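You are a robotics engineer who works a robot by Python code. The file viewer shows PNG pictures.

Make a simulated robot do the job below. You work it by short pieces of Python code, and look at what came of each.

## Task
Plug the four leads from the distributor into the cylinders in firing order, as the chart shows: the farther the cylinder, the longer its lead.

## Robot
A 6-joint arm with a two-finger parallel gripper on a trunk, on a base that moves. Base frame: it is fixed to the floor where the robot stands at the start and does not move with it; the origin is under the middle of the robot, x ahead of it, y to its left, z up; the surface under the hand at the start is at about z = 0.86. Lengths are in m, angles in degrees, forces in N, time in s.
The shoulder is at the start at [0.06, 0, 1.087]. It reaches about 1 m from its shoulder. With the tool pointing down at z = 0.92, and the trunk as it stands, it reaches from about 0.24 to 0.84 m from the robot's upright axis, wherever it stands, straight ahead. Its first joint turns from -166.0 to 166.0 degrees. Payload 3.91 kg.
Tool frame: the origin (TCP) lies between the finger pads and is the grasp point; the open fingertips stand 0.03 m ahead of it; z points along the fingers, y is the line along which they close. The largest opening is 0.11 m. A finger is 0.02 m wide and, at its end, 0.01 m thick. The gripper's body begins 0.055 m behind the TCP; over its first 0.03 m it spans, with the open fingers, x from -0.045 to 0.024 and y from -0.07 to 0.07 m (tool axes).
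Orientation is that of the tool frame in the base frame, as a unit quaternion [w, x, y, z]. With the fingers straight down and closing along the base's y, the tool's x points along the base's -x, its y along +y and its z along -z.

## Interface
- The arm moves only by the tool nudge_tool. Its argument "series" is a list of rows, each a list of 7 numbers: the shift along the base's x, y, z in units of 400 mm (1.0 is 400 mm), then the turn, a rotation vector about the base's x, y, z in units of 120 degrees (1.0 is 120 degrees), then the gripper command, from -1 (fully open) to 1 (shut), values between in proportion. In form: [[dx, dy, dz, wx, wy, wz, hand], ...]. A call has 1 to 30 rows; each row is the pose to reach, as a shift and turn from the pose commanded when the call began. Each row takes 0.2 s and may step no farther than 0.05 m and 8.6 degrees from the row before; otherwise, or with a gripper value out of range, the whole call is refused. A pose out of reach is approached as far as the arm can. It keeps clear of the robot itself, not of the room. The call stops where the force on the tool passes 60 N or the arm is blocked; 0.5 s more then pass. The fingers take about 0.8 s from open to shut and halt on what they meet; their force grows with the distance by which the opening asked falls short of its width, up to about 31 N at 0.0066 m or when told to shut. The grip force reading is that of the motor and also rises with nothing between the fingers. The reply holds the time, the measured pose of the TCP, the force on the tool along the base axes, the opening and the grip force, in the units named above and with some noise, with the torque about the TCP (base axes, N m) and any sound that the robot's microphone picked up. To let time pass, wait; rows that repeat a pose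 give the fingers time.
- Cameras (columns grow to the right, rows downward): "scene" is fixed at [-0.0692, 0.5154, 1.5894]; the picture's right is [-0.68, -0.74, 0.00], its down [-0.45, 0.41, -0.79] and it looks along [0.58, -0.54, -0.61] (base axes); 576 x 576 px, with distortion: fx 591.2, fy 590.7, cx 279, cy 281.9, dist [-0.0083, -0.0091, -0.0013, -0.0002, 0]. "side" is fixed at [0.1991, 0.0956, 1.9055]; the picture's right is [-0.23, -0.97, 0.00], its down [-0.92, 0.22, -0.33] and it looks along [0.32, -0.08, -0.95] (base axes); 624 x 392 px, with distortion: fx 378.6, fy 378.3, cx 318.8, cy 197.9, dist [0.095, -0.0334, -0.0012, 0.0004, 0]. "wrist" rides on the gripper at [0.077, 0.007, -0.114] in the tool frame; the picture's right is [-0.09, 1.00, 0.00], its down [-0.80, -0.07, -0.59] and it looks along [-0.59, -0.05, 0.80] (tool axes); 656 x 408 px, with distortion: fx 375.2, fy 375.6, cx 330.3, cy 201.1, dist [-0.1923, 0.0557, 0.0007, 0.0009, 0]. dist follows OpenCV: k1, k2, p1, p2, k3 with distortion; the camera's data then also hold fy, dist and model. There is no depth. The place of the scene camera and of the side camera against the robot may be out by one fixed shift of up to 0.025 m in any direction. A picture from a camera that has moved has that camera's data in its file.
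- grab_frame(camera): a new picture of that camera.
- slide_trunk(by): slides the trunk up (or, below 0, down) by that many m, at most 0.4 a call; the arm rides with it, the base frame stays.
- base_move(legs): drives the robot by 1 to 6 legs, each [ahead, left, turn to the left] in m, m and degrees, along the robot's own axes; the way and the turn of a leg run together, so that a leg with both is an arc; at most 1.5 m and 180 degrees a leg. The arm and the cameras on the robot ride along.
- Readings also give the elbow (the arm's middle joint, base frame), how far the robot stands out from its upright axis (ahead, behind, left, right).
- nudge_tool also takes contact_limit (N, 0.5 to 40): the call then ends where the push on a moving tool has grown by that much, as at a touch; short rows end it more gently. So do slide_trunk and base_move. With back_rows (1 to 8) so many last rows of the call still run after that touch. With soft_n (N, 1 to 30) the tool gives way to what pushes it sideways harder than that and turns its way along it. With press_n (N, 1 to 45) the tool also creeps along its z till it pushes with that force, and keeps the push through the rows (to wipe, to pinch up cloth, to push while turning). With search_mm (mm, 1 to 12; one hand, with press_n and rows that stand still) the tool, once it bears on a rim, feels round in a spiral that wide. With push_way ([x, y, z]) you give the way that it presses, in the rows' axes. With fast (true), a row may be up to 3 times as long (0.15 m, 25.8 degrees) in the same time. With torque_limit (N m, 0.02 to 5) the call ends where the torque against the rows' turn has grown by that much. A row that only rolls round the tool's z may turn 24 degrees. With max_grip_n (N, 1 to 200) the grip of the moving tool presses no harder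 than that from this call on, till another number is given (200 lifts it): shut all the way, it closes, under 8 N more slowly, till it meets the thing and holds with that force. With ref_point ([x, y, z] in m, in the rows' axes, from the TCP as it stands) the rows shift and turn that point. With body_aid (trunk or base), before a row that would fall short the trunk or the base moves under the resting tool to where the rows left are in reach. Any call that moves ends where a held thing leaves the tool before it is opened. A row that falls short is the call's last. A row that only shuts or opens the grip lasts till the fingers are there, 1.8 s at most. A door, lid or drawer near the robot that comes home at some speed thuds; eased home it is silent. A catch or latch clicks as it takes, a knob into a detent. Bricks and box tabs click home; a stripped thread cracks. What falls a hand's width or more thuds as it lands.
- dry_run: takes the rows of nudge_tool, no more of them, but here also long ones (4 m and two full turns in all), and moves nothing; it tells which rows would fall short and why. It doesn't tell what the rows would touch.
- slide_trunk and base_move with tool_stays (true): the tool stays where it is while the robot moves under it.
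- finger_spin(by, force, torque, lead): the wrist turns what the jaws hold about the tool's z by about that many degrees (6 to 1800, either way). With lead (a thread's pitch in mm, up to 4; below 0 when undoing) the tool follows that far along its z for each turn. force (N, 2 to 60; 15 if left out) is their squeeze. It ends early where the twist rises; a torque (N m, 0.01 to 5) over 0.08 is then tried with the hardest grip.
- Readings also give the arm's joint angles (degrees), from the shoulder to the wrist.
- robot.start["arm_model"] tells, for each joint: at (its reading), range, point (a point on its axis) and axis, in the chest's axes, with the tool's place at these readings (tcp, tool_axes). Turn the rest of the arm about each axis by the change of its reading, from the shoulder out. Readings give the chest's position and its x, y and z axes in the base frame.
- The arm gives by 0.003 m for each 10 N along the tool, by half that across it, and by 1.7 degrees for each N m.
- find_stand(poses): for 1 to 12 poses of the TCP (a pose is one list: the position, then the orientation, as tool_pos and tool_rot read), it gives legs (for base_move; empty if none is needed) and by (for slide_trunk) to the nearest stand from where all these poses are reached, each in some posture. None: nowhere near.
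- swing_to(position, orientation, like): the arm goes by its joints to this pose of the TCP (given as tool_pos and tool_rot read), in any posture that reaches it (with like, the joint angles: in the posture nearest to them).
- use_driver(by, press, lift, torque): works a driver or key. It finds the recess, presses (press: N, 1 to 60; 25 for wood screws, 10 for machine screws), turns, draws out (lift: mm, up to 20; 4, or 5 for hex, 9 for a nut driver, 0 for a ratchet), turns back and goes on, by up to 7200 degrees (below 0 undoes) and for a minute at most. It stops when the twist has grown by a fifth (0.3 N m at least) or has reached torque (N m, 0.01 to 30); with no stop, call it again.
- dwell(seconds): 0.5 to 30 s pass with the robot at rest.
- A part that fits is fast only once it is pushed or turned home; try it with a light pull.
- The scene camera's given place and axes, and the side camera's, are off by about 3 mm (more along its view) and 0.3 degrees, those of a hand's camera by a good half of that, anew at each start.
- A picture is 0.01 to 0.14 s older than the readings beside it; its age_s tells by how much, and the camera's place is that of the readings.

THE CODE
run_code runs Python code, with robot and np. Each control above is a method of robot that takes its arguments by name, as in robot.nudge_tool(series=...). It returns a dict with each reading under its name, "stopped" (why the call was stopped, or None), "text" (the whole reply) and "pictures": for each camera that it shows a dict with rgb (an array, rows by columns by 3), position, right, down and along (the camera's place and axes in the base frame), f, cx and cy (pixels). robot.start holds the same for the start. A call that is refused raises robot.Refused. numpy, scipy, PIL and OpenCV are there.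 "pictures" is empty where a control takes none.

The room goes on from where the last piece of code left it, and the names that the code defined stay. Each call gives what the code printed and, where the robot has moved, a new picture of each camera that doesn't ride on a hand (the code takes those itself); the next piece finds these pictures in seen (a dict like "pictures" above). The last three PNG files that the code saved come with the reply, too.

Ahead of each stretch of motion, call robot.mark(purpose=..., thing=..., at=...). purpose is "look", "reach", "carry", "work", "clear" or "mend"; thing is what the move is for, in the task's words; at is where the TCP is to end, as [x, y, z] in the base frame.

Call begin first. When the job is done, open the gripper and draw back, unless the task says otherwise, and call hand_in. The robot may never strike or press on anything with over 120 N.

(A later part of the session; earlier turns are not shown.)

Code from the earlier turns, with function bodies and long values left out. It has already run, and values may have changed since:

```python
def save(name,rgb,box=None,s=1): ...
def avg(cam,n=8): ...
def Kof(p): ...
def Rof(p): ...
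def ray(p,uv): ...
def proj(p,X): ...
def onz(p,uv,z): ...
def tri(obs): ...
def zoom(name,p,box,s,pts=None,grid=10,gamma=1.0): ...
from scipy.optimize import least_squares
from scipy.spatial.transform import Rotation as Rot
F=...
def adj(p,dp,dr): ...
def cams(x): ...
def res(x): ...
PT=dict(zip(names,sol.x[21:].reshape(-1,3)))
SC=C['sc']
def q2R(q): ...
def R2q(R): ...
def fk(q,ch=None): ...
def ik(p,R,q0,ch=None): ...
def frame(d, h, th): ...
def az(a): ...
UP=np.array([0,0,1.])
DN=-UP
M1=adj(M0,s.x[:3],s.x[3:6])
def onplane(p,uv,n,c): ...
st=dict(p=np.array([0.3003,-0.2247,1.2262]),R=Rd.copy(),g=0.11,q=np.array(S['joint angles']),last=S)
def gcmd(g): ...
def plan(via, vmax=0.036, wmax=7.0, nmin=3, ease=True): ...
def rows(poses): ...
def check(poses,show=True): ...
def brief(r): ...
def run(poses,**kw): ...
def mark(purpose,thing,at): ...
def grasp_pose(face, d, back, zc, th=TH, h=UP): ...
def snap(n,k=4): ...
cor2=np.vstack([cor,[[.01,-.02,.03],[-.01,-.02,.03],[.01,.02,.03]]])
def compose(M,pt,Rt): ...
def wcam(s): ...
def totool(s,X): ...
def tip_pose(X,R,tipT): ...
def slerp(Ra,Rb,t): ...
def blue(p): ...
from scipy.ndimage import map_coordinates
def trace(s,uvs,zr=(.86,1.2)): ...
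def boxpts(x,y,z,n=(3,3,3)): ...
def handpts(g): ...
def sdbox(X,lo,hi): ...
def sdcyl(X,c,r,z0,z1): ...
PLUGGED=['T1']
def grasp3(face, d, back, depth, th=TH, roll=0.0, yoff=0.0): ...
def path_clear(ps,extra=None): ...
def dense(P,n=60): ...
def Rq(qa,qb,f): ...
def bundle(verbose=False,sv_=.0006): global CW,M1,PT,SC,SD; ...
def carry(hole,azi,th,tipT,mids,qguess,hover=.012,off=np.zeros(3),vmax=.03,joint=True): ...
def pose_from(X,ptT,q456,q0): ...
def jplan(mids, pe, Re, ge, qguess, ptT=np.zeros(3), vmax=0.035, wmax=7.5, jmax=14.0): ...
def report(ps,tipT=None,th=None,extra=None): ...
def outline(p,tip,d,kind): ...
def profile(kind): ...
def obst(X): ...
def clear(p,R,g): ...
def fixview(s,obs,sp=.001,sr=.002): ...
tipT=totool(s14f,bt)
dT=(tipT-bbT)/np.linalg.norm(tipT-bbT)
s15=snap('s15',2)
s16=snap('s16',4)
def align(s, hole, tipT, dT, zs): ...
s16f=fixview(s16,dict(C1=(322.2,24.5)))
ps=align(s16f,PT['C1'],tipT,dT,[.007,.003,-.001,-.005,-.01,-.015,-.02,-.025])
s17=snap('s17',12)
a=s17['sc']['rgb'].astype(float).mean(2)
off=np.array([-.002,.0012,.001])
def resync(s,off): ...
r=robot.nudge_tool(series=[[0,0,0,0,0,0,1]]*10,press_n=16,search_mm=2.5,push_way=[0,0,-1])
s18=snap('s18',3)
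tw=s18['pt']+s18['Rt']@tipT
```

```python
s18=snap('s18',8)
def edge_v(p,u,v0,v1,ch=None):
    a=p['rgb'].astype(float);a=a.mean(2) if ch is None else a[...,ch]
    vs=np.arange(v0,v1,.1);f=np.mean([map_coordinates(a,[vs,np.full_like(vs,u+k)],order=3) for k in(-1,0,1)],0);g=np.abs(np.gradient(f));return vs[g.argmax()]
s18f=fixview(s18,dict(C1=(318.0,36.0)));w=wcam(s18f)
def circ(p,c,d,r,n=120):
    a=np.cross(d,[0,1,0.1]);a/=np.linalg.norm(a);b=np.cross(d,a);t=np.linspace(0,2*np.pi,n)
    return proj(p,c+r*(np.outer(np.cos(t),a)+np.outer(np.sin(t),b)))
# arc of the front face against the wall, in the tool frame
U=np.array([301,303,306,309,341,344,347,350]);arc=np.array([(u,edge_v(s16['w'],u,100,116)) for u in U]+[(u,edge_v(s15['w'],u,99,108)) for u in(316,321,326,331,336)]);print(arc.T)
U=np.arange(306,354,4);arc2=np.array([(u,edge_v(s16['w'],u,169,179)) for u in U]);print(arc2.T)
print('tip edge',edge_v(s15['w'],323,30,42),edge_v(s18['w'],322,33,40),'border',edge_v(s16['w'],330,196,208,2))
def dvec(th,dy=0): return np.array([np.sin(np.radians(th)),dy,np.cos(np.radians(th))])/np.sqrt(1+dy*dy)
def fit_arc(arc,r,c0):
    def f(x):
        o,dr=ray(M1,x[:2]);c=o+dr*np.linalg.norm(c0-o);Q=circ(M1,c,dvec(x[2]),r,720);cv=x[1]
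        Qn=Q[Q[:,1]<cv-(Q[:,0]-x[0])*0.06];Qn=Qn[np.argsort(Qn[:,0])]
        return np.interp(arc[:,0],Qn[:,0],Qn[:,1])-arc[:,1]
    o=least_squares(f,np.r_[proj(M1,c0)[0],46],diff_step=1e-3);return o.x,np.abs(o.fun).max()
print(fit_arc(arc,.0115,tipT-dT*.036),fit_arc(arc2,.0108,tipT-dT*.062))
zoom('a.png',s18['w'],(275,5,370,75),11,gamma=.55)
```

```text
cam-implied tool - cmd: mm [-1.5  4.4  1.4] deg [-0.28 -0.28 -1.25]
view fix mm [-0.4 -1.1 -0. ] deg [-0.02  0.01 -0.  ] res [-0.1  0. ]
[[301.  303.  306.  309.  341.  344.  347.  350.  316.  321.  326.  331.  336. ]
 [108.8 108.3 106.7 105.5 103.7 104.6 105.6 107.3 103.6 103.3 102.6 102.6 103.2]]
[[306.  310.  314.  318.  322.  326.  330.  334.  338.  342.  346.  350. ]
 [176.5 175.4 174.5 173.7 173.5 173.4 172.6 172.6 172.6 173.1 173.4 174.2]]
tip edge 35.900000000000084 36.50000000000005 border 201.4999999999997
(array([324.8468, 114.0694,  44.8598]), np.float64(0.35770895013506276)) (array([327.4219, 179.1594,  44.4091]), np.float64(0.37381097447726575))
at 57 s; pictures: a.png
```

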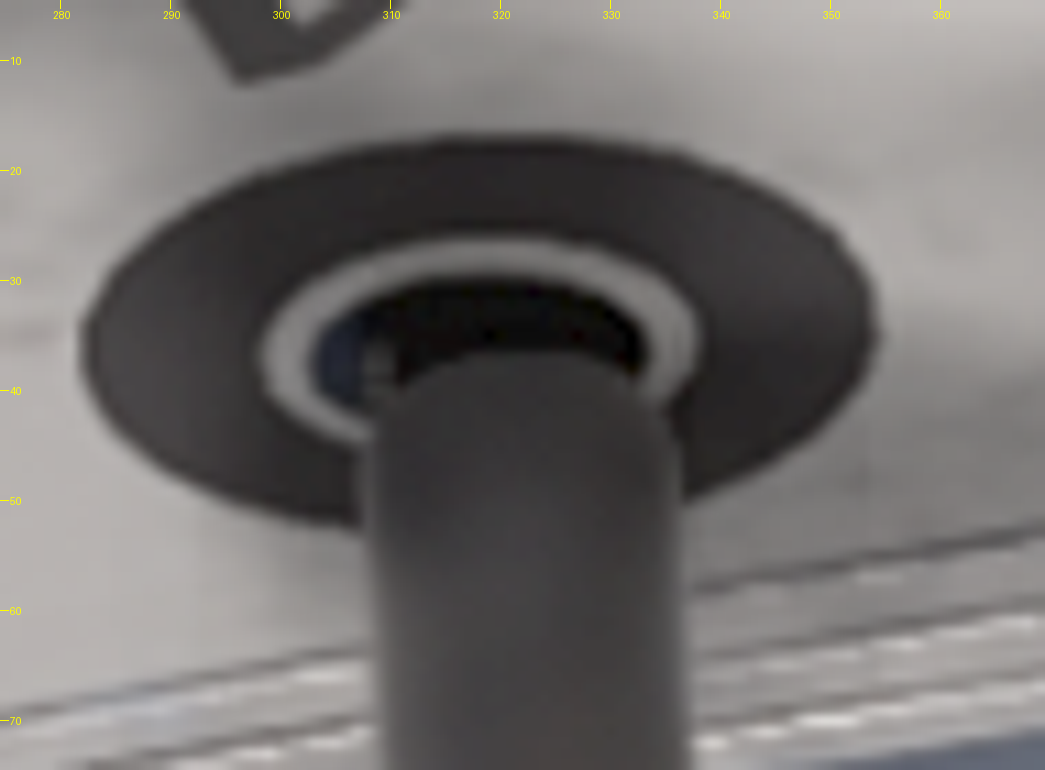

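```python
tc=onz(w,(321.8,41.6),PT['C1'][2]);print('by contact',(tc-PT['C1'])*1000,totool(s18f,tc))
def inhand(uvA,uvB,L,th):
    oA,a=ray(M1,uvA);oB,b=ray(M1,uvB);d=dvec(th)
    t=np.linalg.lstsq(np.c_[a,-b][[0,2]],(d*L)[[0,2]],rcond=None)[0];return oA+a*t[0],oB+b*t[1]
for th_ in(44,44.6,45.5):
    A,B=inhand((322.3,41.4),(330.3,202.5),.0705,th_);print(th_,A,B,(s18f['pt']+s18f['Rt']@A-PT['C1'])*1000)
A,B=inhand((322.3,41.4),(330.3,202.5),.0705,44.6)
d_=(A-B)/np.linalg.norm(A-B)
for uv in[(324.85,114.07),(327.4,179.2)]:
    o,dr=ray(M1,uv);print(np.linalg.lstsq(np.c_[d_,dr],A-o,rcond=None)[0])
print('hole r',np.linalg.norm(onz(w,(302.6,37.3),PT['C1'][2])-onz(w,(333.4,35),PT['C1'][2]))/2)
print('stem r',28.3/2/375*np.linalg.norm(A-d_*.004-M1['position'])*np.cos(np.radians(23))/(1-.19*.17))
```

```text
by contact [5.3292 0.1128 0.    ] [0.0366 0.0006 0.0578]
44 [0.0378 0.001  0.0528] [-0.0112  0.0001  0.0021] [1.0169 1.5771 2.4337]
44.6 [0.0377 0.001  0.053 ] [-0.0118  0.      0.0029] [1.2514 1.5103 2.2986]
45.5 [0.0376 0.001  0.0534] [-0.0127 -0.0001  0.004 ] [1.5734 1.4185 2.113 ]
[0.034  0.1555]
[0.0612 0.1475]
hole r 0.006689567445003969
stem r 0.006065903524178988
at 57 s; pictures: none, as the robot has not moved
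```

```python
tipT=totool(s18f,tc);tipT[1]=.0008;dT=dvec(44.6,.012)
st['p']=s18['pt']-off-UP*.0024
ps=align(s18f,PT['C1'],tipT,dT,[.0045])
p1,R1,_=ps[0]
mark('mend','boot of the longest lead onto cylinder 1',p1)
r=run([(st['p']+UP*.004,st['R'],0.),(p1,R1,0.),(p1,R1,0.)])
s19=snap('s19',6)
tw=s19['pt']+s19['Rt']@tipT;print((tw-PT['C1'])*1000,s19['Rt']@dT)
zoom('a.png',s19['w'],(275,0,370,75),11,gamma=.55)
```

```text
tip - hole mm [ 5.4  0.3 -0. ] lean deg [ 1.1  3.4 -0. ]
t 57.7 stop None pos [0.5588, 0.2517, 1.0149] err mm [2.7 3.3 1.4] deg [-0.33 -0.34 -1.64] F [-0.6, -0.8, 0.2] T [0.01, 0.01, 0.0] gap 0.0208 gf 30.4 q [-39.4, 40.1, 0.0, 105.0, -84.0, 34.5, 125.5]
  > joints allow a turn about the tool's z of: [40.0, -290.0]
cam-implied tool - cmd: mm [1.1 2.1 0.5] deg [-0.48 -0.34 -1.55]
[3.5833 1.8029 1.6184] [ 0.0017 -0.0019 -1.    ]
at 58 s; pictures: scene, side, a.png
```

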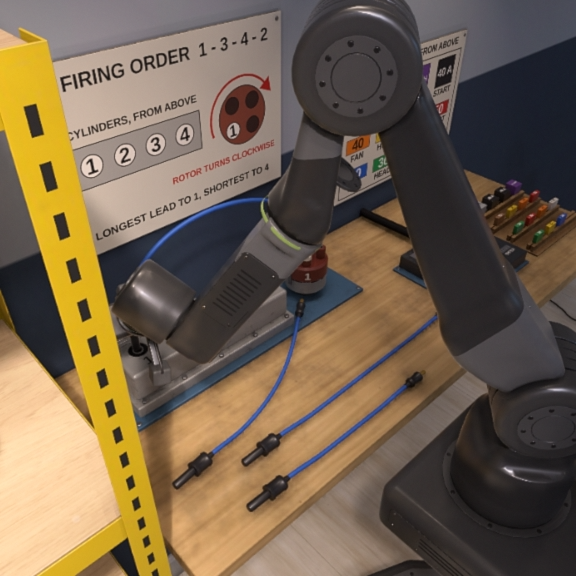

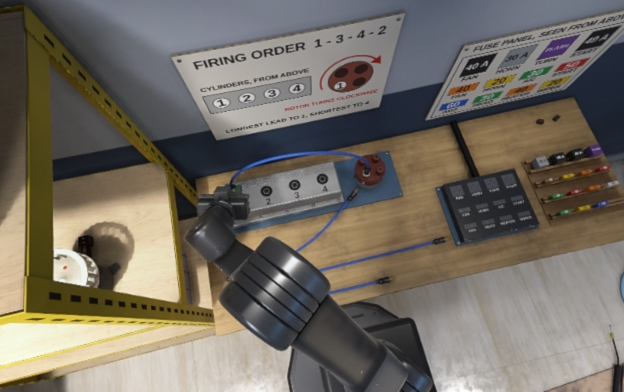

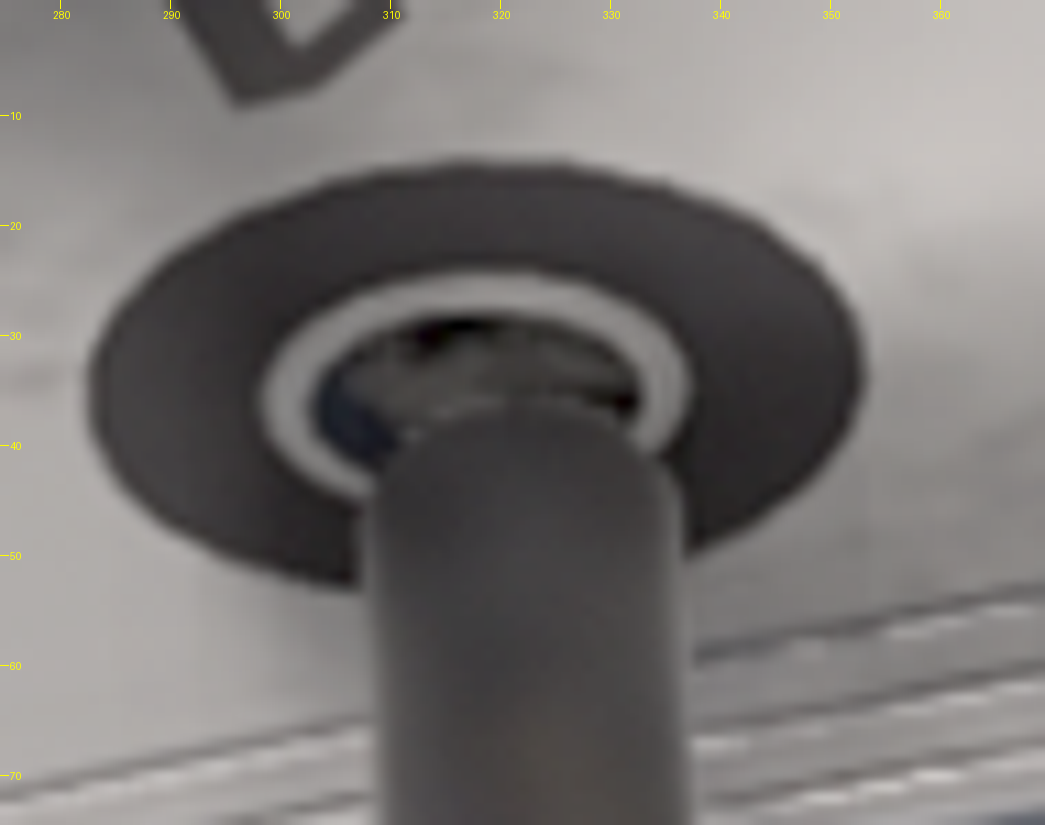

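```python
s19f=fixview(s19,dict(C1=(317.7,35.2)))
ps=align(s19f,PT['C1'],tipT,dT,[.002,.002,0.,-.002,-.004,-.007])
mark('work','press the longest lead into cylinder 1',ps[-1][0]-UP*.029)
p_b=st['p'].copy()
r=run(ps,contact_limit=5)
s20=snap('s20',4)
tw=s20['pt']+s20['Rt']@tipT;print((tw-PT['C1'])*1000,s20['Rt']@dT)
zoom('a.png',s20['w'],(275,10,370,85),11,gamma=.55)
```

```text
view fix mm [-0.3 -0.8 -0.1] deg [-0.01  0.   -0.  ] res [-0.1 -0. ]
tip - hole mm [3.3 1.  1.6] lean deg [ 0.1  0.1 -0. ]
t 59.7 stop None pos [0.5555, 0.2503, 1.005] err mm [2.6 3.  0. ] deg [-0.37 -0.69 -1.6 ] F [1.4, -0.1, -0.7] T [0.07, -0.07, -0.01] gap 0.0208 gf 31.0 q [-39.1, 40.9, 0.0, 106.0, -87.0, 34.3, 128.7]
  > joints allow a turn about the tool's z of: [40.0, -300.0]
cam-implied tool - cmd: mm [ 1.   0.9 -0.2] deg [-0.52 -0.57 -1.52]
[ 0.4323 -0.4825 -7.509 ] [ 0.0041 -0.0005 -1.    ]
at 60 s; pictures: scene, side, a.png
```

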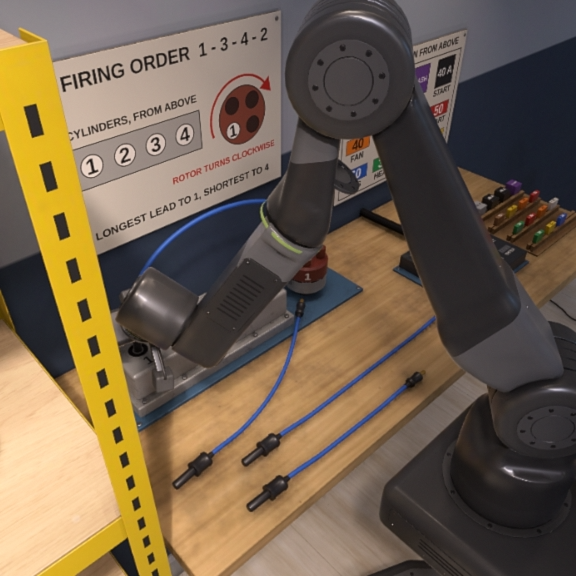

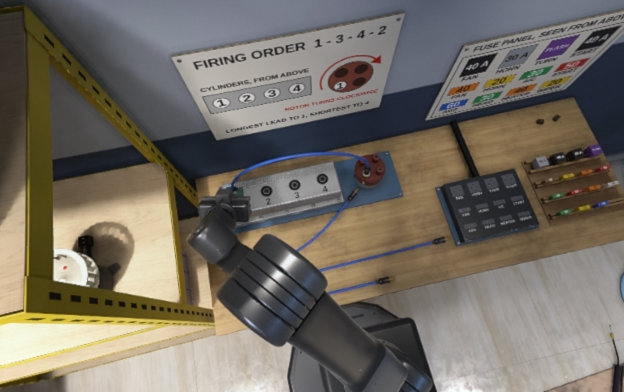

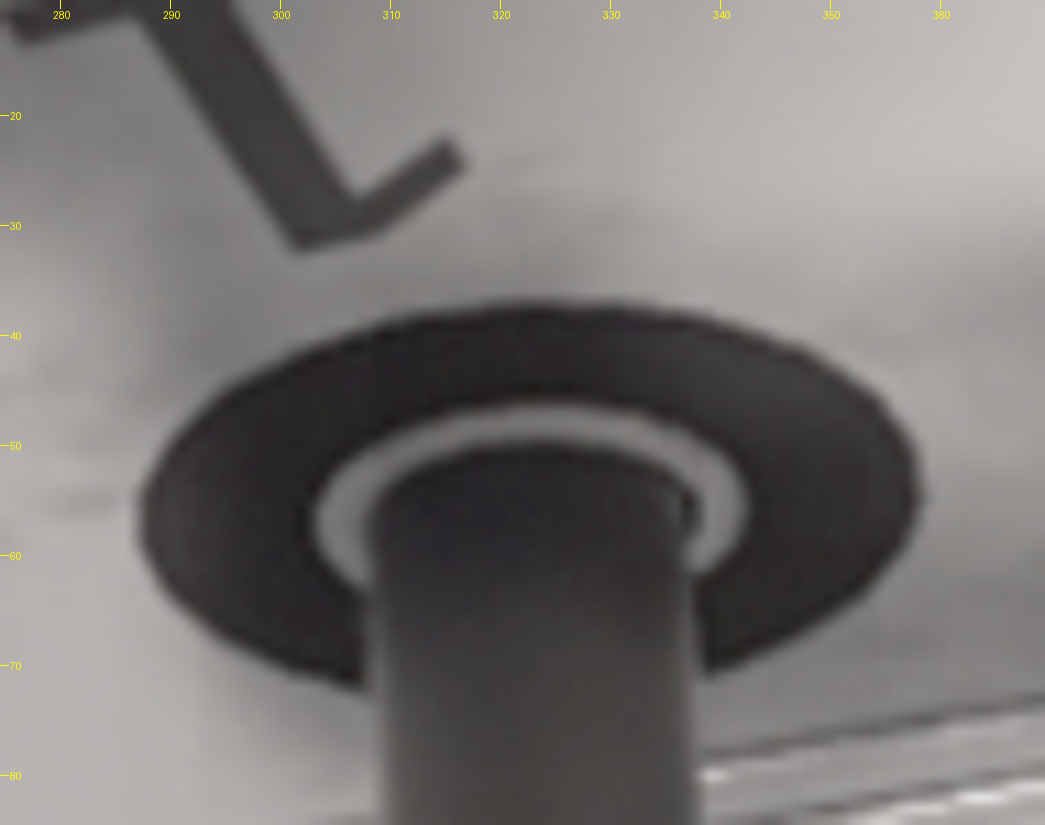

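```python
p_a=st['p']+np.array([.0003,.0002,0]);R_=st['R']
r=run([(p_a-UP*z,R_,0.) for z in (.004,.008,.012,.016,.02,.023,.0255,.028,.030,.032)],contact_limit=20)
s21=snap('s21',3)
tw=s21['pt']+s21['Rt']@tipT;print((tw-PT['C1'])*1000,s21['Rt']@dT)
zoom('a.png',s21['w'],(255,70,400,220),6,gamma=.55)
```

```text
t 62.2 stop None pos [0.5553, 0.2507, 0.9778] err mm [2.1 3.2 4.8] deg [-0.36 -1.21 -1.45] F [1.3, 0.2, 12.2] T [0.0, -0.26, 0.04] gap 0.0208 gf 30.4 q [-38.2, 44.2, 0.0, 106.6, -94.3, 34.3, 136.5]
  > joints allow a turn about the tool's z of: [30.0, -310.0]
cam-implied tool - cmd: mm [0.6 2.  6.4] deg [-0.54 -1.26 -1.59]
[  1.1036   0.8049 -32.7348] [ 0.0162 -0.0011 -0.9999]
at 62 s; pictures: scene, side, a.png
```

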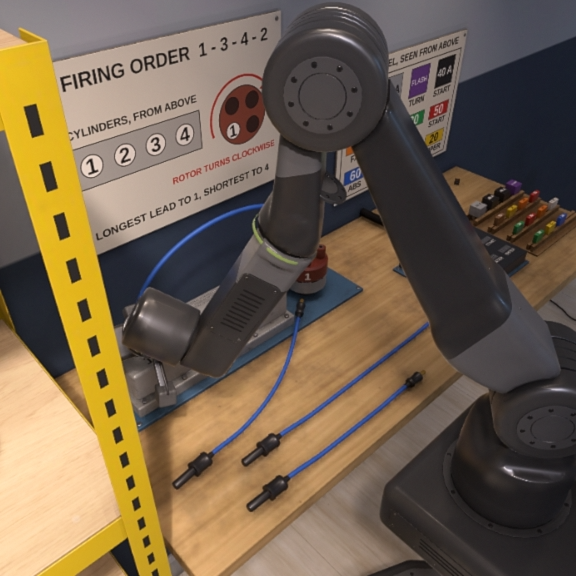

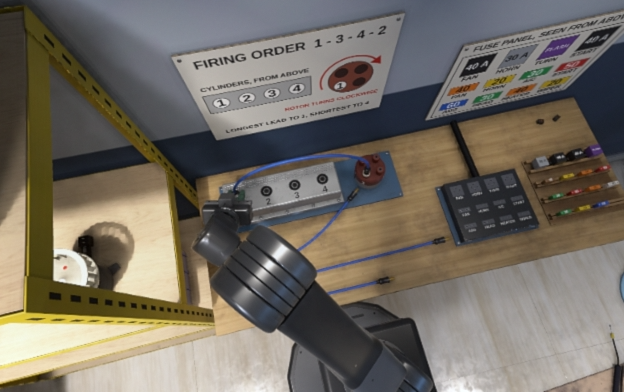

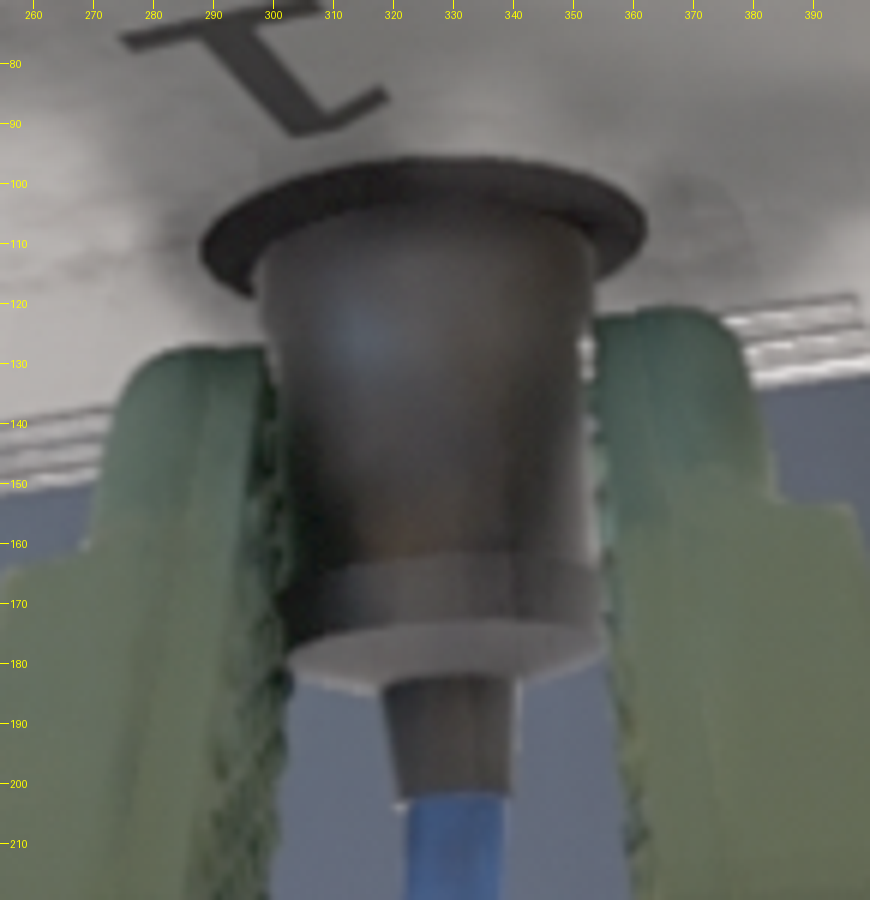

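```python
p_a=st['p'].copy()
r=run([(p_a-UP*z,R_,0.) for z in (.001,.002,.003,.004)],contact_limit=14)
s22=snap('s22',3)
tw=s22['pt']+s22['Rt']@tipT;print((tw-PT['C1'])*1000,s22['Rt']@dT)
zoom('a.png',s22['w'],(255,70,400,220),6,gamma=.55)
```

```text
t 63.2 stop None pos [0.5552, 0.2501, 0.9768] err mm [2.  2.6 7.8] deg [-0.34 -1.42 -1.55] F [2.3, 0.3, 16.7] T [0.0, -0.22, 0.02] gap 0.0208 gf 31.4 q [-38.1, 44.5, 0.0, 106.6, -94.8, 34.3, 137.0]
  > joints allow a turn about the tool's z of: [30.0, -310.0]
cam-implied tool - cmd: mm [0.1 2.6 8.4] deg [-0.49 -1.33 -1.55]
[  0.7435   1.4816 -34.7922] [ 0.0174 -0.0001 -0.9998]
at 63 s; pictures: scene, side, a.png
```

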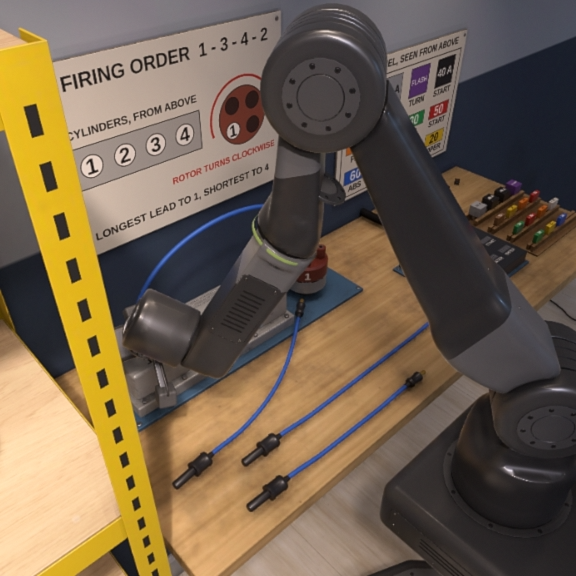

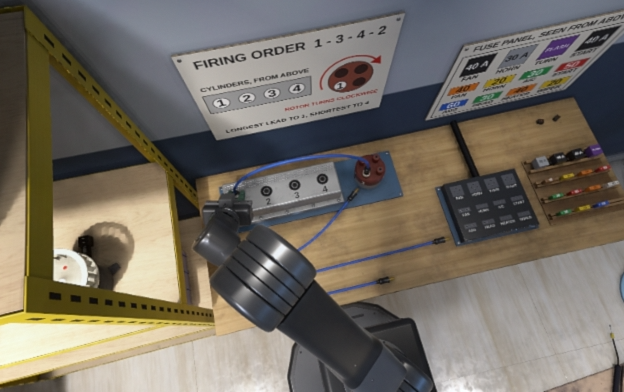

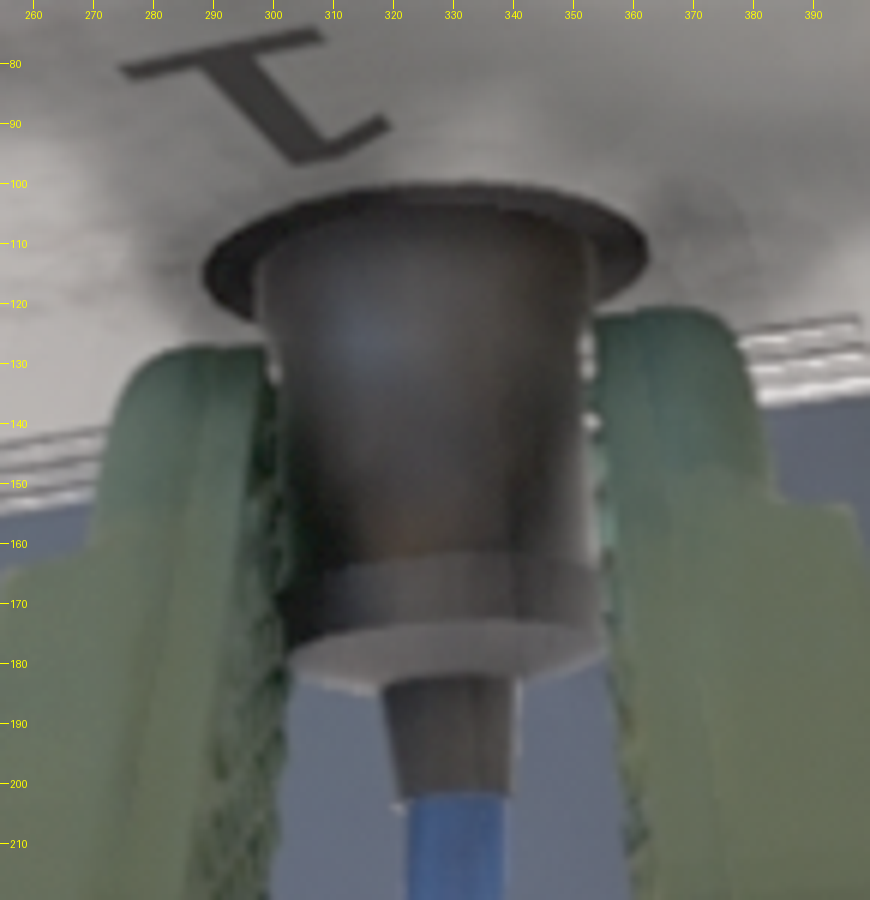

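```python
p_a=st['p'].copy()
r=run([(p_a-UP*z,R_,0.) for z in (.001,.002,.003)],contact_limit=12)
s23=snap('s23',3)
tw=s23['pt']+s23['Rt']@tipT;print((tw-PT['C1'])*1000,s23['Rt']@dT)
zoom('a.png',s23['w'],(255,70,400,220),6,gamma=.55)
```

```text
t 64.1 stop None pos [0.5551, 0.2501, 0.9767] err mm [ 1.9  2.6 10.7] deg [-0.31 -1.58 -1.66] F [3.8, -0.3, 26.8] T [0.0, -0.27, -0.04] gap 0.0208 gf 30.7 q [-38.1, 44.6, 0.0, 106.6, -95.2, 34.4, 137.4]
  > joints allow a turn about the tool's z of: [30.0, -310.0]
cam-implied tool - cmd: mm [ 0.4  3.3 11.2] deg [-0.5  -1.46 -1.58]
[  1.1223   2.1978 -34.8689] [ 0.0196 -0.0004 -0.9998]
at 64 s; pictures: scene, side, a.png
```

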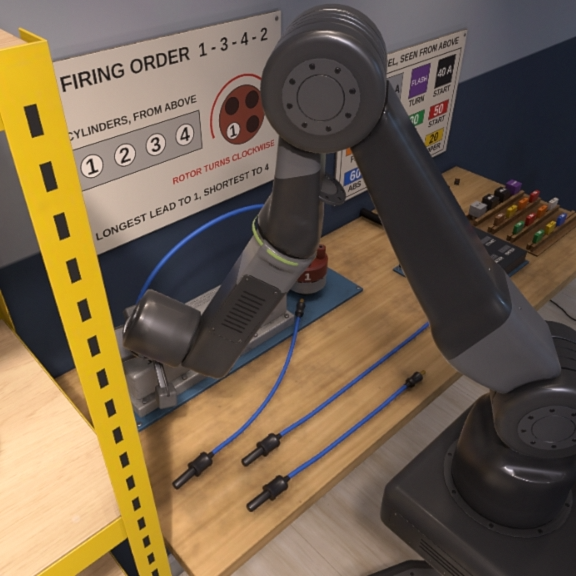

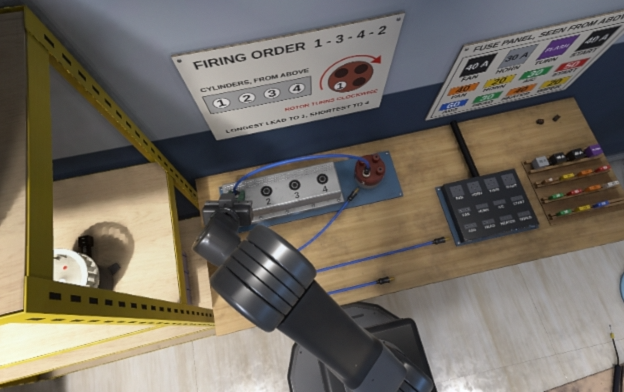

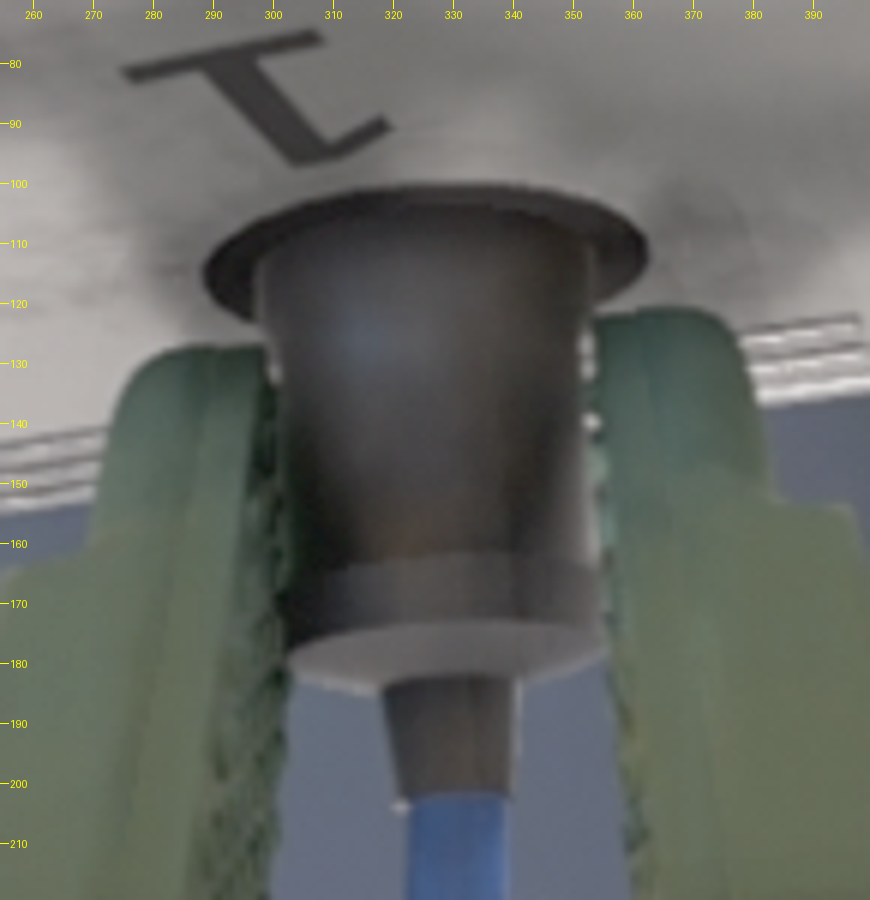

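```python
p_a=st['p'].copy()
mark('work','light pull on the longest lead at cylinder 1',p_a+UP*.011)
r=run([(p_a+UP*z,R_,0.) for z in (.004,.008,.0115,.0115,.0115)])
s24=snap('s24',3)
tw=s24['pt']+s24['Rt']@tipT;print((tw-PT['C1'])*1000,s24['Rt']@dT)
zoom('a.png',s24['w'],(255,70,400,220),6,gamma=.55)
```

```text
t 65.2 stop None pos [0.5553, 0.2503, 0.9765] err mm [ 2.1  2.8 -1. ] deg [-0.35 -0.54 -1.59] F [1.3, 1.2, -4.5] T [0.04, -0.09, 0.05] gap 0.0208 gf 30.6 q [-38.1, 44.1, 0.0, 106.5, -93.2, 33.7, 135.3]
  > mean force: [1.91, 0.71, -4.05]
  > joints allow a turn about the tool's z of: [30.0, -300.0]
cam-implied tool - cmd: mm [ 1.9  2.7 -0.7] deg [-0.46 -0.5  -1.53]
[  1.515    1.5965 -35.525 ] [ 0.0029  0.0005 -1.    ]
at 65 s; pictures: scene, side, a.png
```

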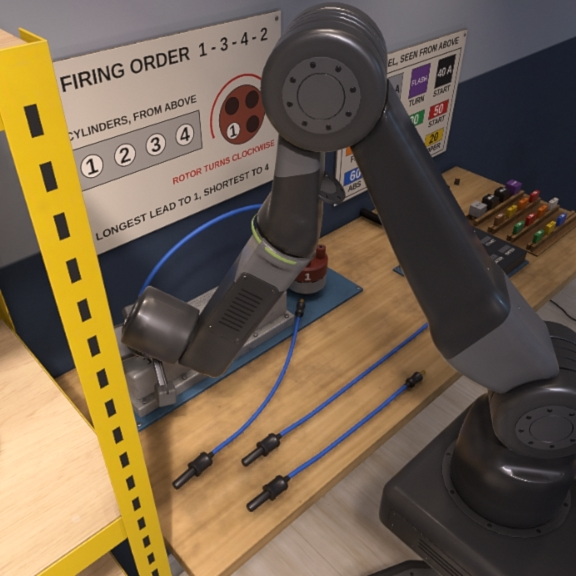

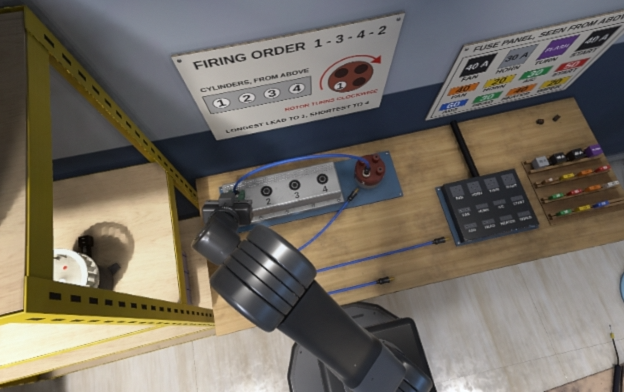

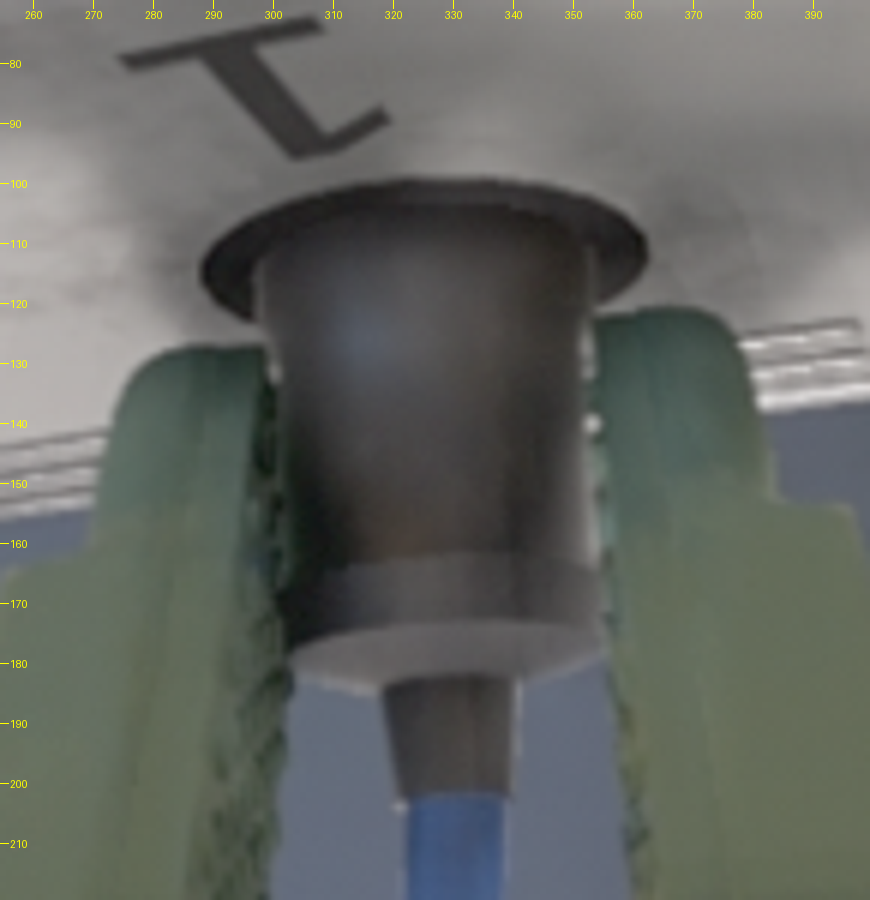

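```python
PLUGGED.append('C1')
# the pads' visible faces lie 0.75 mm outside the nominal gap
cor2[:,1]=np.sign(cor2[:,1])*(np.abs(cor2[:,1])+.00075)
F['C1']['s16']=(322.2,24.5);F['C1']['s19']=(317.7,35.2);F['C1']['s11']=(371.0,151.6)
F['b1']['s11']=(319.7,32.3);F['b1']['s12']=(388,111.5);F['sNL']['s12']=(370,57)
bundle(False,.0008)
s18f=fixview(s18,dict(C1=(318.0,36.0)));tc=totool(s18f,onz(wcam(s18f),(321.8,41.6),PT['C1'][2]))
for L in(.0705,.072,.073): print(L,inhand((321.8,41.6),(330.3,202.5),L,44.6)[0],tc)
print({n:PT[n] for n in('Bb','Bbt','Cb','Cbt','Db','Dbt','Ap','Cp')})
zoom('a.png',s24['sd'],(215,135,400,235),6,gamma=.8)
trace(s24,[(150,277),(165,250),(185,230),(210,216),(240,208),(262,206)],(1.0,1.25))
```

```text
cost 23.431983908059994 mount [ 0.0765  0.0074 -0.1141] [-0.0022 -0.0041 -0.0018 -0.0386 -0.0004] shift [-0.008   0.0199  0.0049]
views ['s1', 's11', 's12', 's16', 's19', 's4', 's5', 's8', 'w0'] 
 [[-0.2  0.1 -0.6  0.2  0.  -0.1]
 [ 0.2  0.6 -0.   0.1 -0.1  0.1]
 [ 0.1 -1.5  0.1 -0.1  0.  -0.1]
 [-0.4 -0.2 -0.5 -0.1  0.1 -0. ]
 [ 0.2 -0.1  0.3 -0.  -0.1  0. ]
 [-0.3 -0.1  0.3  0.3 -0.  -0. ]
 [ 0.8 -0.2 -0.2 -0.  -0.1 -0. ]
 [-0.3  0.1  0.1  0.2 -0.  -0.1]
 [ 0.1  0.7  0.5  0.3 -0.2  0.5]]
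T1 [ 0.5483 -0.105   0.9722] sc[ 0.1 -0.2] sd[-0. -0.] w0[ 0.1 -0. ] s4[ 0.1 -0. ] s5[-0.1 -0. ]
T3 [ 0.5862 -0.1051  0.9722] sc[-0.   0.1] sd[0. 0.] s4[-0.  0.]
T4 [ 0.586  -0.1429  0.9722] sc[-0.  0.] sd[0.  0.1] s4[-0. -0.]
T2 [ 0.548  -0.1427  0.9722] sc[0.1 0.1] sd[-0.   0.1] w0[0.  0.2] s4[ 0. -0.]
C1 [0.5681 0.2461 0.9451] sc[-0.   0.1] sd[-0.1  0. ] w0[-0.1 -0. ] s8[0.  0.1] s16[-0. -0.] s19[0. 0.] s11[ 0.1 -0.1]
C2 [0.5682 0.168  0.9451] sc[0.1 0.1] sd[ 0. -0.] w0[0.  0.1]
C3 [0.568  0.09   0.9452] sc[0. 0.] sd[-0. -0.]
C4 [0.5679 0.0118 0.9451] sc[0. 0.] sd[ 0. -0.] s4[-0.   0.1]
view fix mm [ 0.1 -0.4  0.3] deg [-0.01 -0.   -0.  ] res [-0.  0.]
0.0705 [0.0385 0.0009 0.0528] [0.0373 0.0007 0.0581]
0.072 [0.0377 0.0007 0.0563] [0.0373 0.0007 0.0581]
0.073 [0.0372 0.0006 0.0587] [0.0373 0.0007 0.0581]
{'Bb': array([0.3795, 0.2492, 0.8732]), 'Bbt': array([0.3714, 0.3207, 0.8731]), 'Cb': array([0.337 , 0.1541, 0.8741]), 'Cbt': array([0.3359, 0.2266, 0.8726]), 'Db': array([0.2755, 0.1961, 0.8742]), 'Dbt': array([0.2765, 0.2664, 0.8725]), 'Ap': array([ 0.4162, -0.2355,  0.871 ]), 'Cp': array([ 0.3415, -0.2458,  0.8707])}
(150, 277) [[0.57, 0.203, 1.065]]
(165, 250) [[0.558, 0.178, 1.108]]
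(185, 230) [[0.553, 0.144, 1.13]]
(210, 216) [[0.555, 0.096, 1.133]]
(240, 208) [[0.556, 0.038, 1.123]]
(262, 206) [[0.555, -0.006, 1.11]]
at 65 s; pictures: a.png
```

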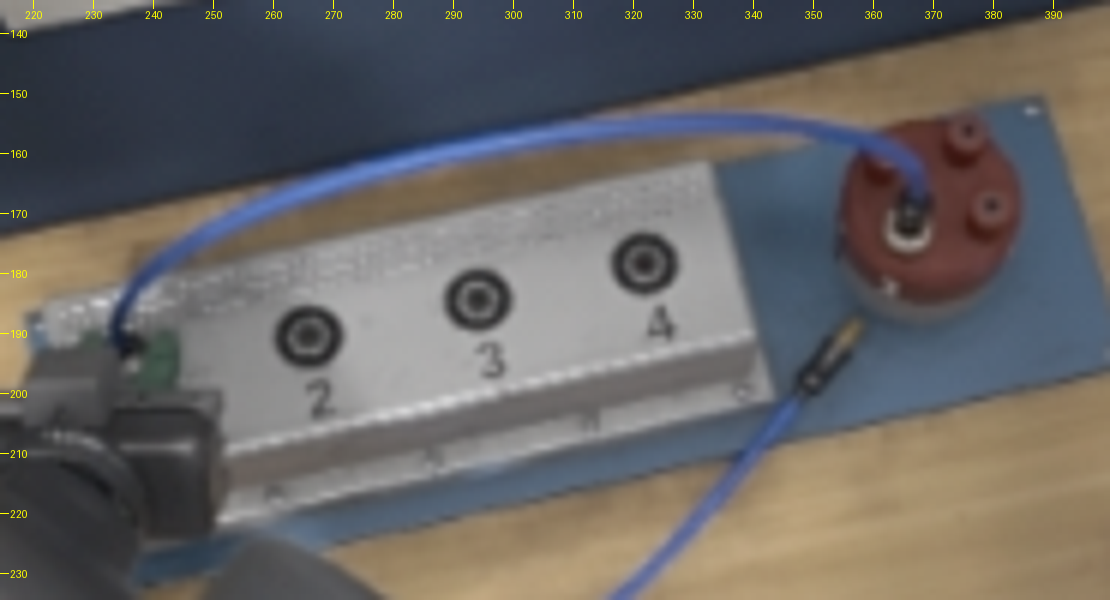

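```python
def profile(kind):
    return {'b':[(0,.0048),(.002,.0062),(.035,.0062),(.035,.0118),(.040,.0118),(.041,.0106),(.057,.0106),(.0585,.0118),(.063,.0108),(.063,.0043),(.0728,.0036)],
            'p':[(0,.001),(.003,.0034),(.0155,.0034),(.0155,.0082),(.020,.0082),(.021,.007),(.036,.007),(.0375,.0082),(.0425,.007),(.0425,.0042),(.051,.0036)]}[kind]
CORNER=np.array([-.0097,0,.0296]);ZT=.861
cabA=dense([PT['T1']+UP*.036,[.549,-.093,1.055],[.552,-.06,1.088],[.555,-.006,1.11],[.556,.038,1.123],[.555,.096,1.133],[.555,.144,1.13],[.558,.185,1.108],[.565,.225,1.06],[.568,.243,1.01],PT['C1']+UP*.038],90)
p_a=st['p']-UP*.0014
mark('clear','boot of the longest lead',p_a-st['R'][:,2]*.04)
r=run([(p_a,st['R'],0.),(p_a,st['R'],.036)])
s25=snap('s25',2)
st['p']=s25['pt'].copy();st['R']=s25['Rt'].copy()
d=PT['Bbt']-PT['Bb'];d[2]=0;d/=np.linalg.norm(d)
face=PT['Bb']+d*.0378
gp,gR=grasp_pose(face,d,.0175,ZT,50)
pre=gp+UP*.04-gR[:,2]*.012
ps=jplan([(st['p']-st['R'][:,2]*.04+UP*.004,.02,.04),([.45,.25,1.015],(.4,0,.4),.04),([.395,.25,.985],(.8,.5,.8),.04)],pre,gR,.04,[-20,45,0,105,70,45,42])
report(ps,extra={'cabA':cabA})
```

```text
t 66.1 stop None pos [0.5546, 0.2494, 0.9763] err mm [1.4 1.9 0.2] deg [-0.39 -0.43 -1.49] F [0.8, 0.6, -0.7] T [0.01, -0.01, 0.01] gap 0.0357 gf 0.0 q [-38.1, 44.2, 0.0, 106.5, -93.3, 33.7, 135.4]
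  > joints allow a turn about the tool's z of: [30.0, -300.0]
cam-implied tool - cmd: mm [0.7 0.4 1.1] deg [-0.45 -0.47 -1.56]
18 rows; q min [-47.  28.   0. 104. -93.  34.  55.] max [-24.  43.   0. 111.  65.  43. 136.] end [-24.  39.   0. 106.  65.  43.  55.] max step [ 3.  3.  0.  2. 14.  1.  7.]
wrist min [0.369  0.1193 1.0961] max [0.4061 0.2832 1.2108]
closest [('f:plugC1', 6, 0), ('f:cover', 13, 0), ('f:cabA', 14, 0), ('b:cabA', 26, 0), ('b:shelf', 37, 2), ('f:table', 49, 17), ('b:plugC1', 59, 0)]
at 66 s; pictures: scene, side
```

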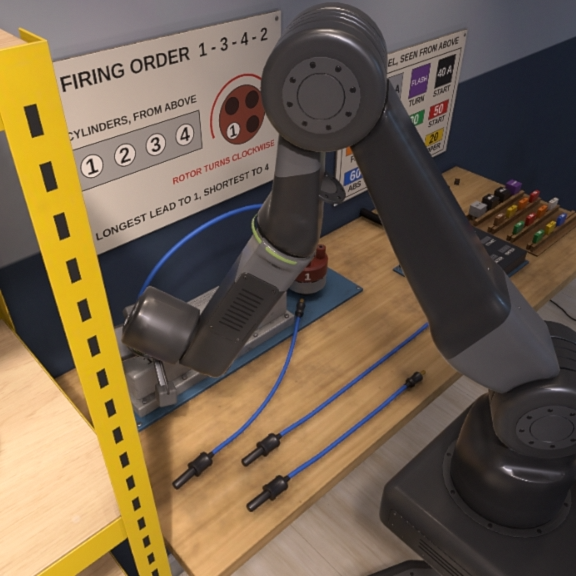

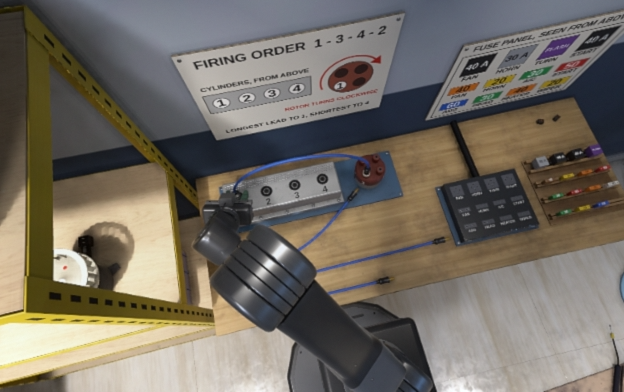

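```python
mark('reach','boot of the lead for cylinder 3',gp)
r=run(ps)
s26=snap('s26',4);w=wcam(s26)
tip0=PT['Bb']+d*.0728;tip0[2]=.8728
zoom('a.png',s26['w'],(0,0,656,408),2,grid=20,gamma=.8,pts=np.vstack([outline(w,tip0,d,'b'),proj(w,[PT['sNL'],PT['b1'],PT['Cbt'],PT['Dbt']])]))
zoom('b.png',s26['w'],(270,0,390,210),5,gamma=.6,pts=outline(w,tip0,d,'b'))
```

```text
t 70.1 stop None pos [0.38, 0.2513, 0.9406] err mm [0.6 1.1 1.5] deg [ 0.   -0.02 -0.06] F [-0.8, 0.4, -0.5] T [-0.01, 0.02, 0.02] gap 0.0399 gf 0.1 q [-24.2, 38.9, 0.0, 105.2, 64.4, 42.6, 55.6]
  > joints allow a turn about the tool's z of: [110.0, -220.0]
cam-implied tool - cmd: mm [-0.8 -0.7  0.4] deg [-0.14 -0.04  0.05]
at 70 s; pictures: scene, side, a.png, b.png
```

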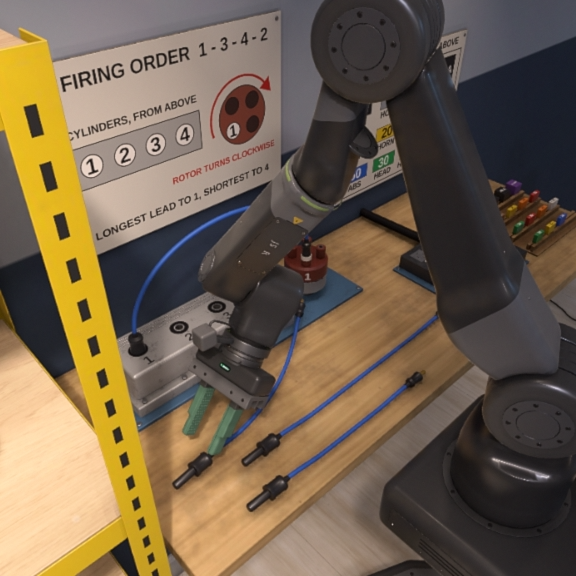

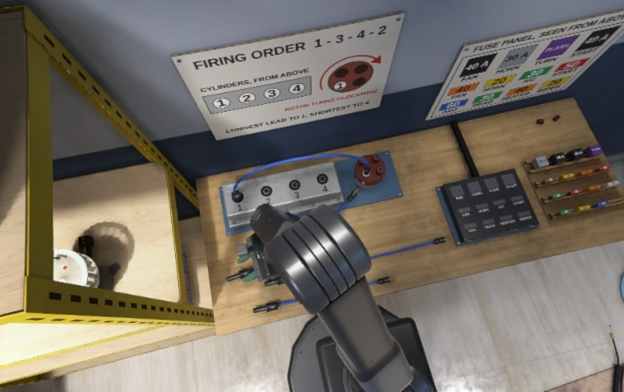

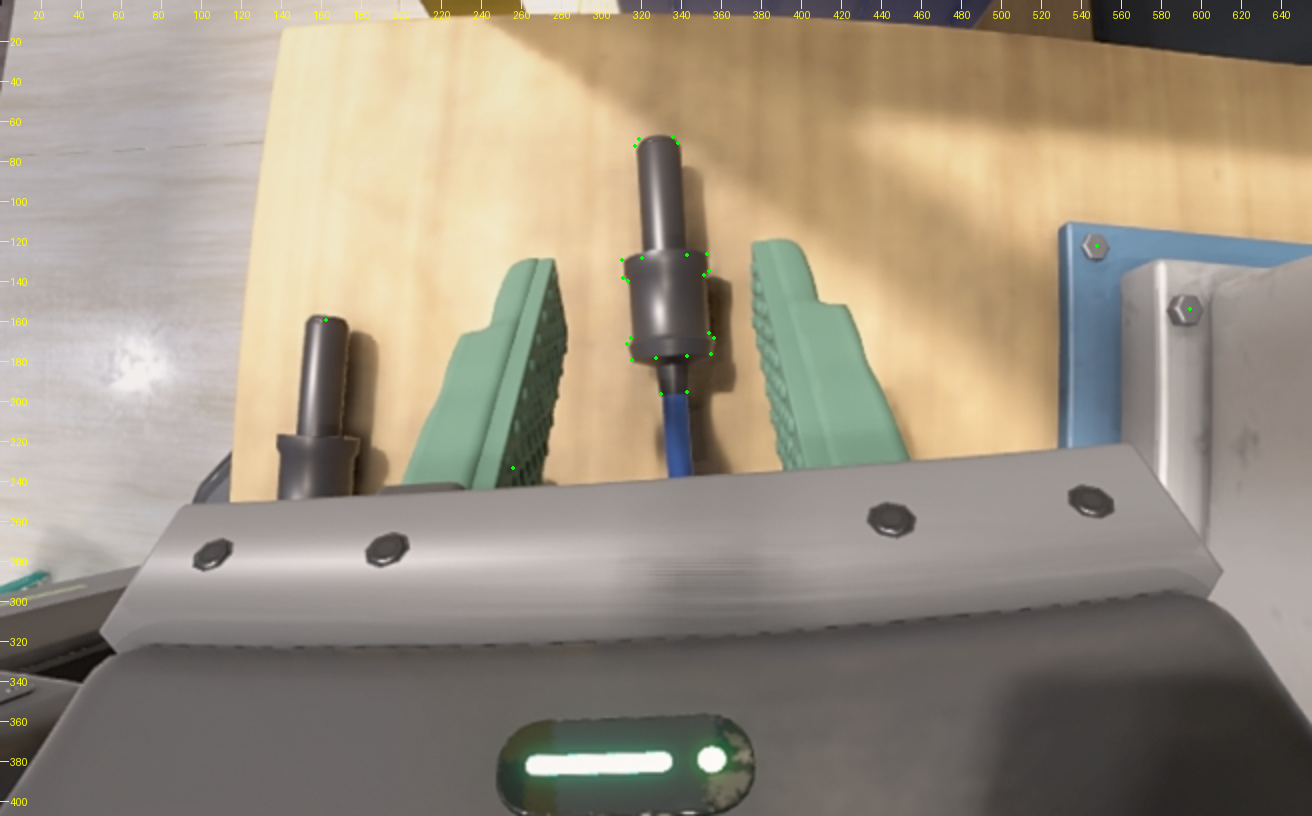

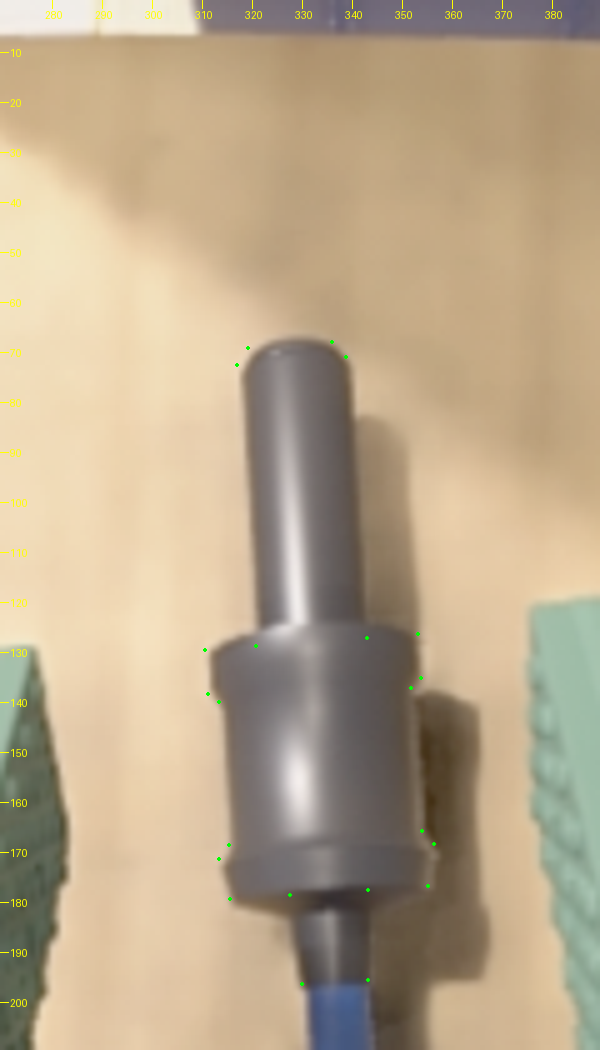

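```python
tw=onz(w,(328.8,68.8),.8725);bw=onz(w,(336.9,196.6),.8728);d=tw-bw;d[2]=0;print(np.linalg.norm(d));d/=np.linalg.norm(d)
face=tw-d*.035
gp,gR=grasp_pose(face,d,.0172,.8605,50)
off=s26['pt']-st['p']
mark('reach','boot of the lead for cylinder 3',gp)
ps=plan([(gp-off+UP*.018,gR,.037),(gp-off,gR,.035)],vmax=.014)
r=run(ps)
s27=snap('s27',2);print('corner',s27['pt']+s27['Rt']@CORNER)
zoom('a.png',s27['w'],(250,20,410,230),4,gamma=.6)
```

```text
0.07304269850796968
t 71.6 stop None pos [0.3797, 0.2594, 0.8892] err mm [0.2 0.7 0.2] deg [-0.07 -0.14 -0.03] F [0.1, -0.1, 2.7] T [0.03, 0.06, -0.01] gap 0.0351 gf 0.2 q [-24.1, 47.0, 0.0, 104.1, 72.4, 39.9, 45.5]
  > joints allow a turn about the tool's z of: [120.0, -210.0]
cam-implied tool - cmd: mm [-0.7 -1.   0.2] deg [ 0.08 -0.12  0.15]
corner [0.3776 0.2693 0.8603]
at 72 s; pictures: scene, side, a.png
```

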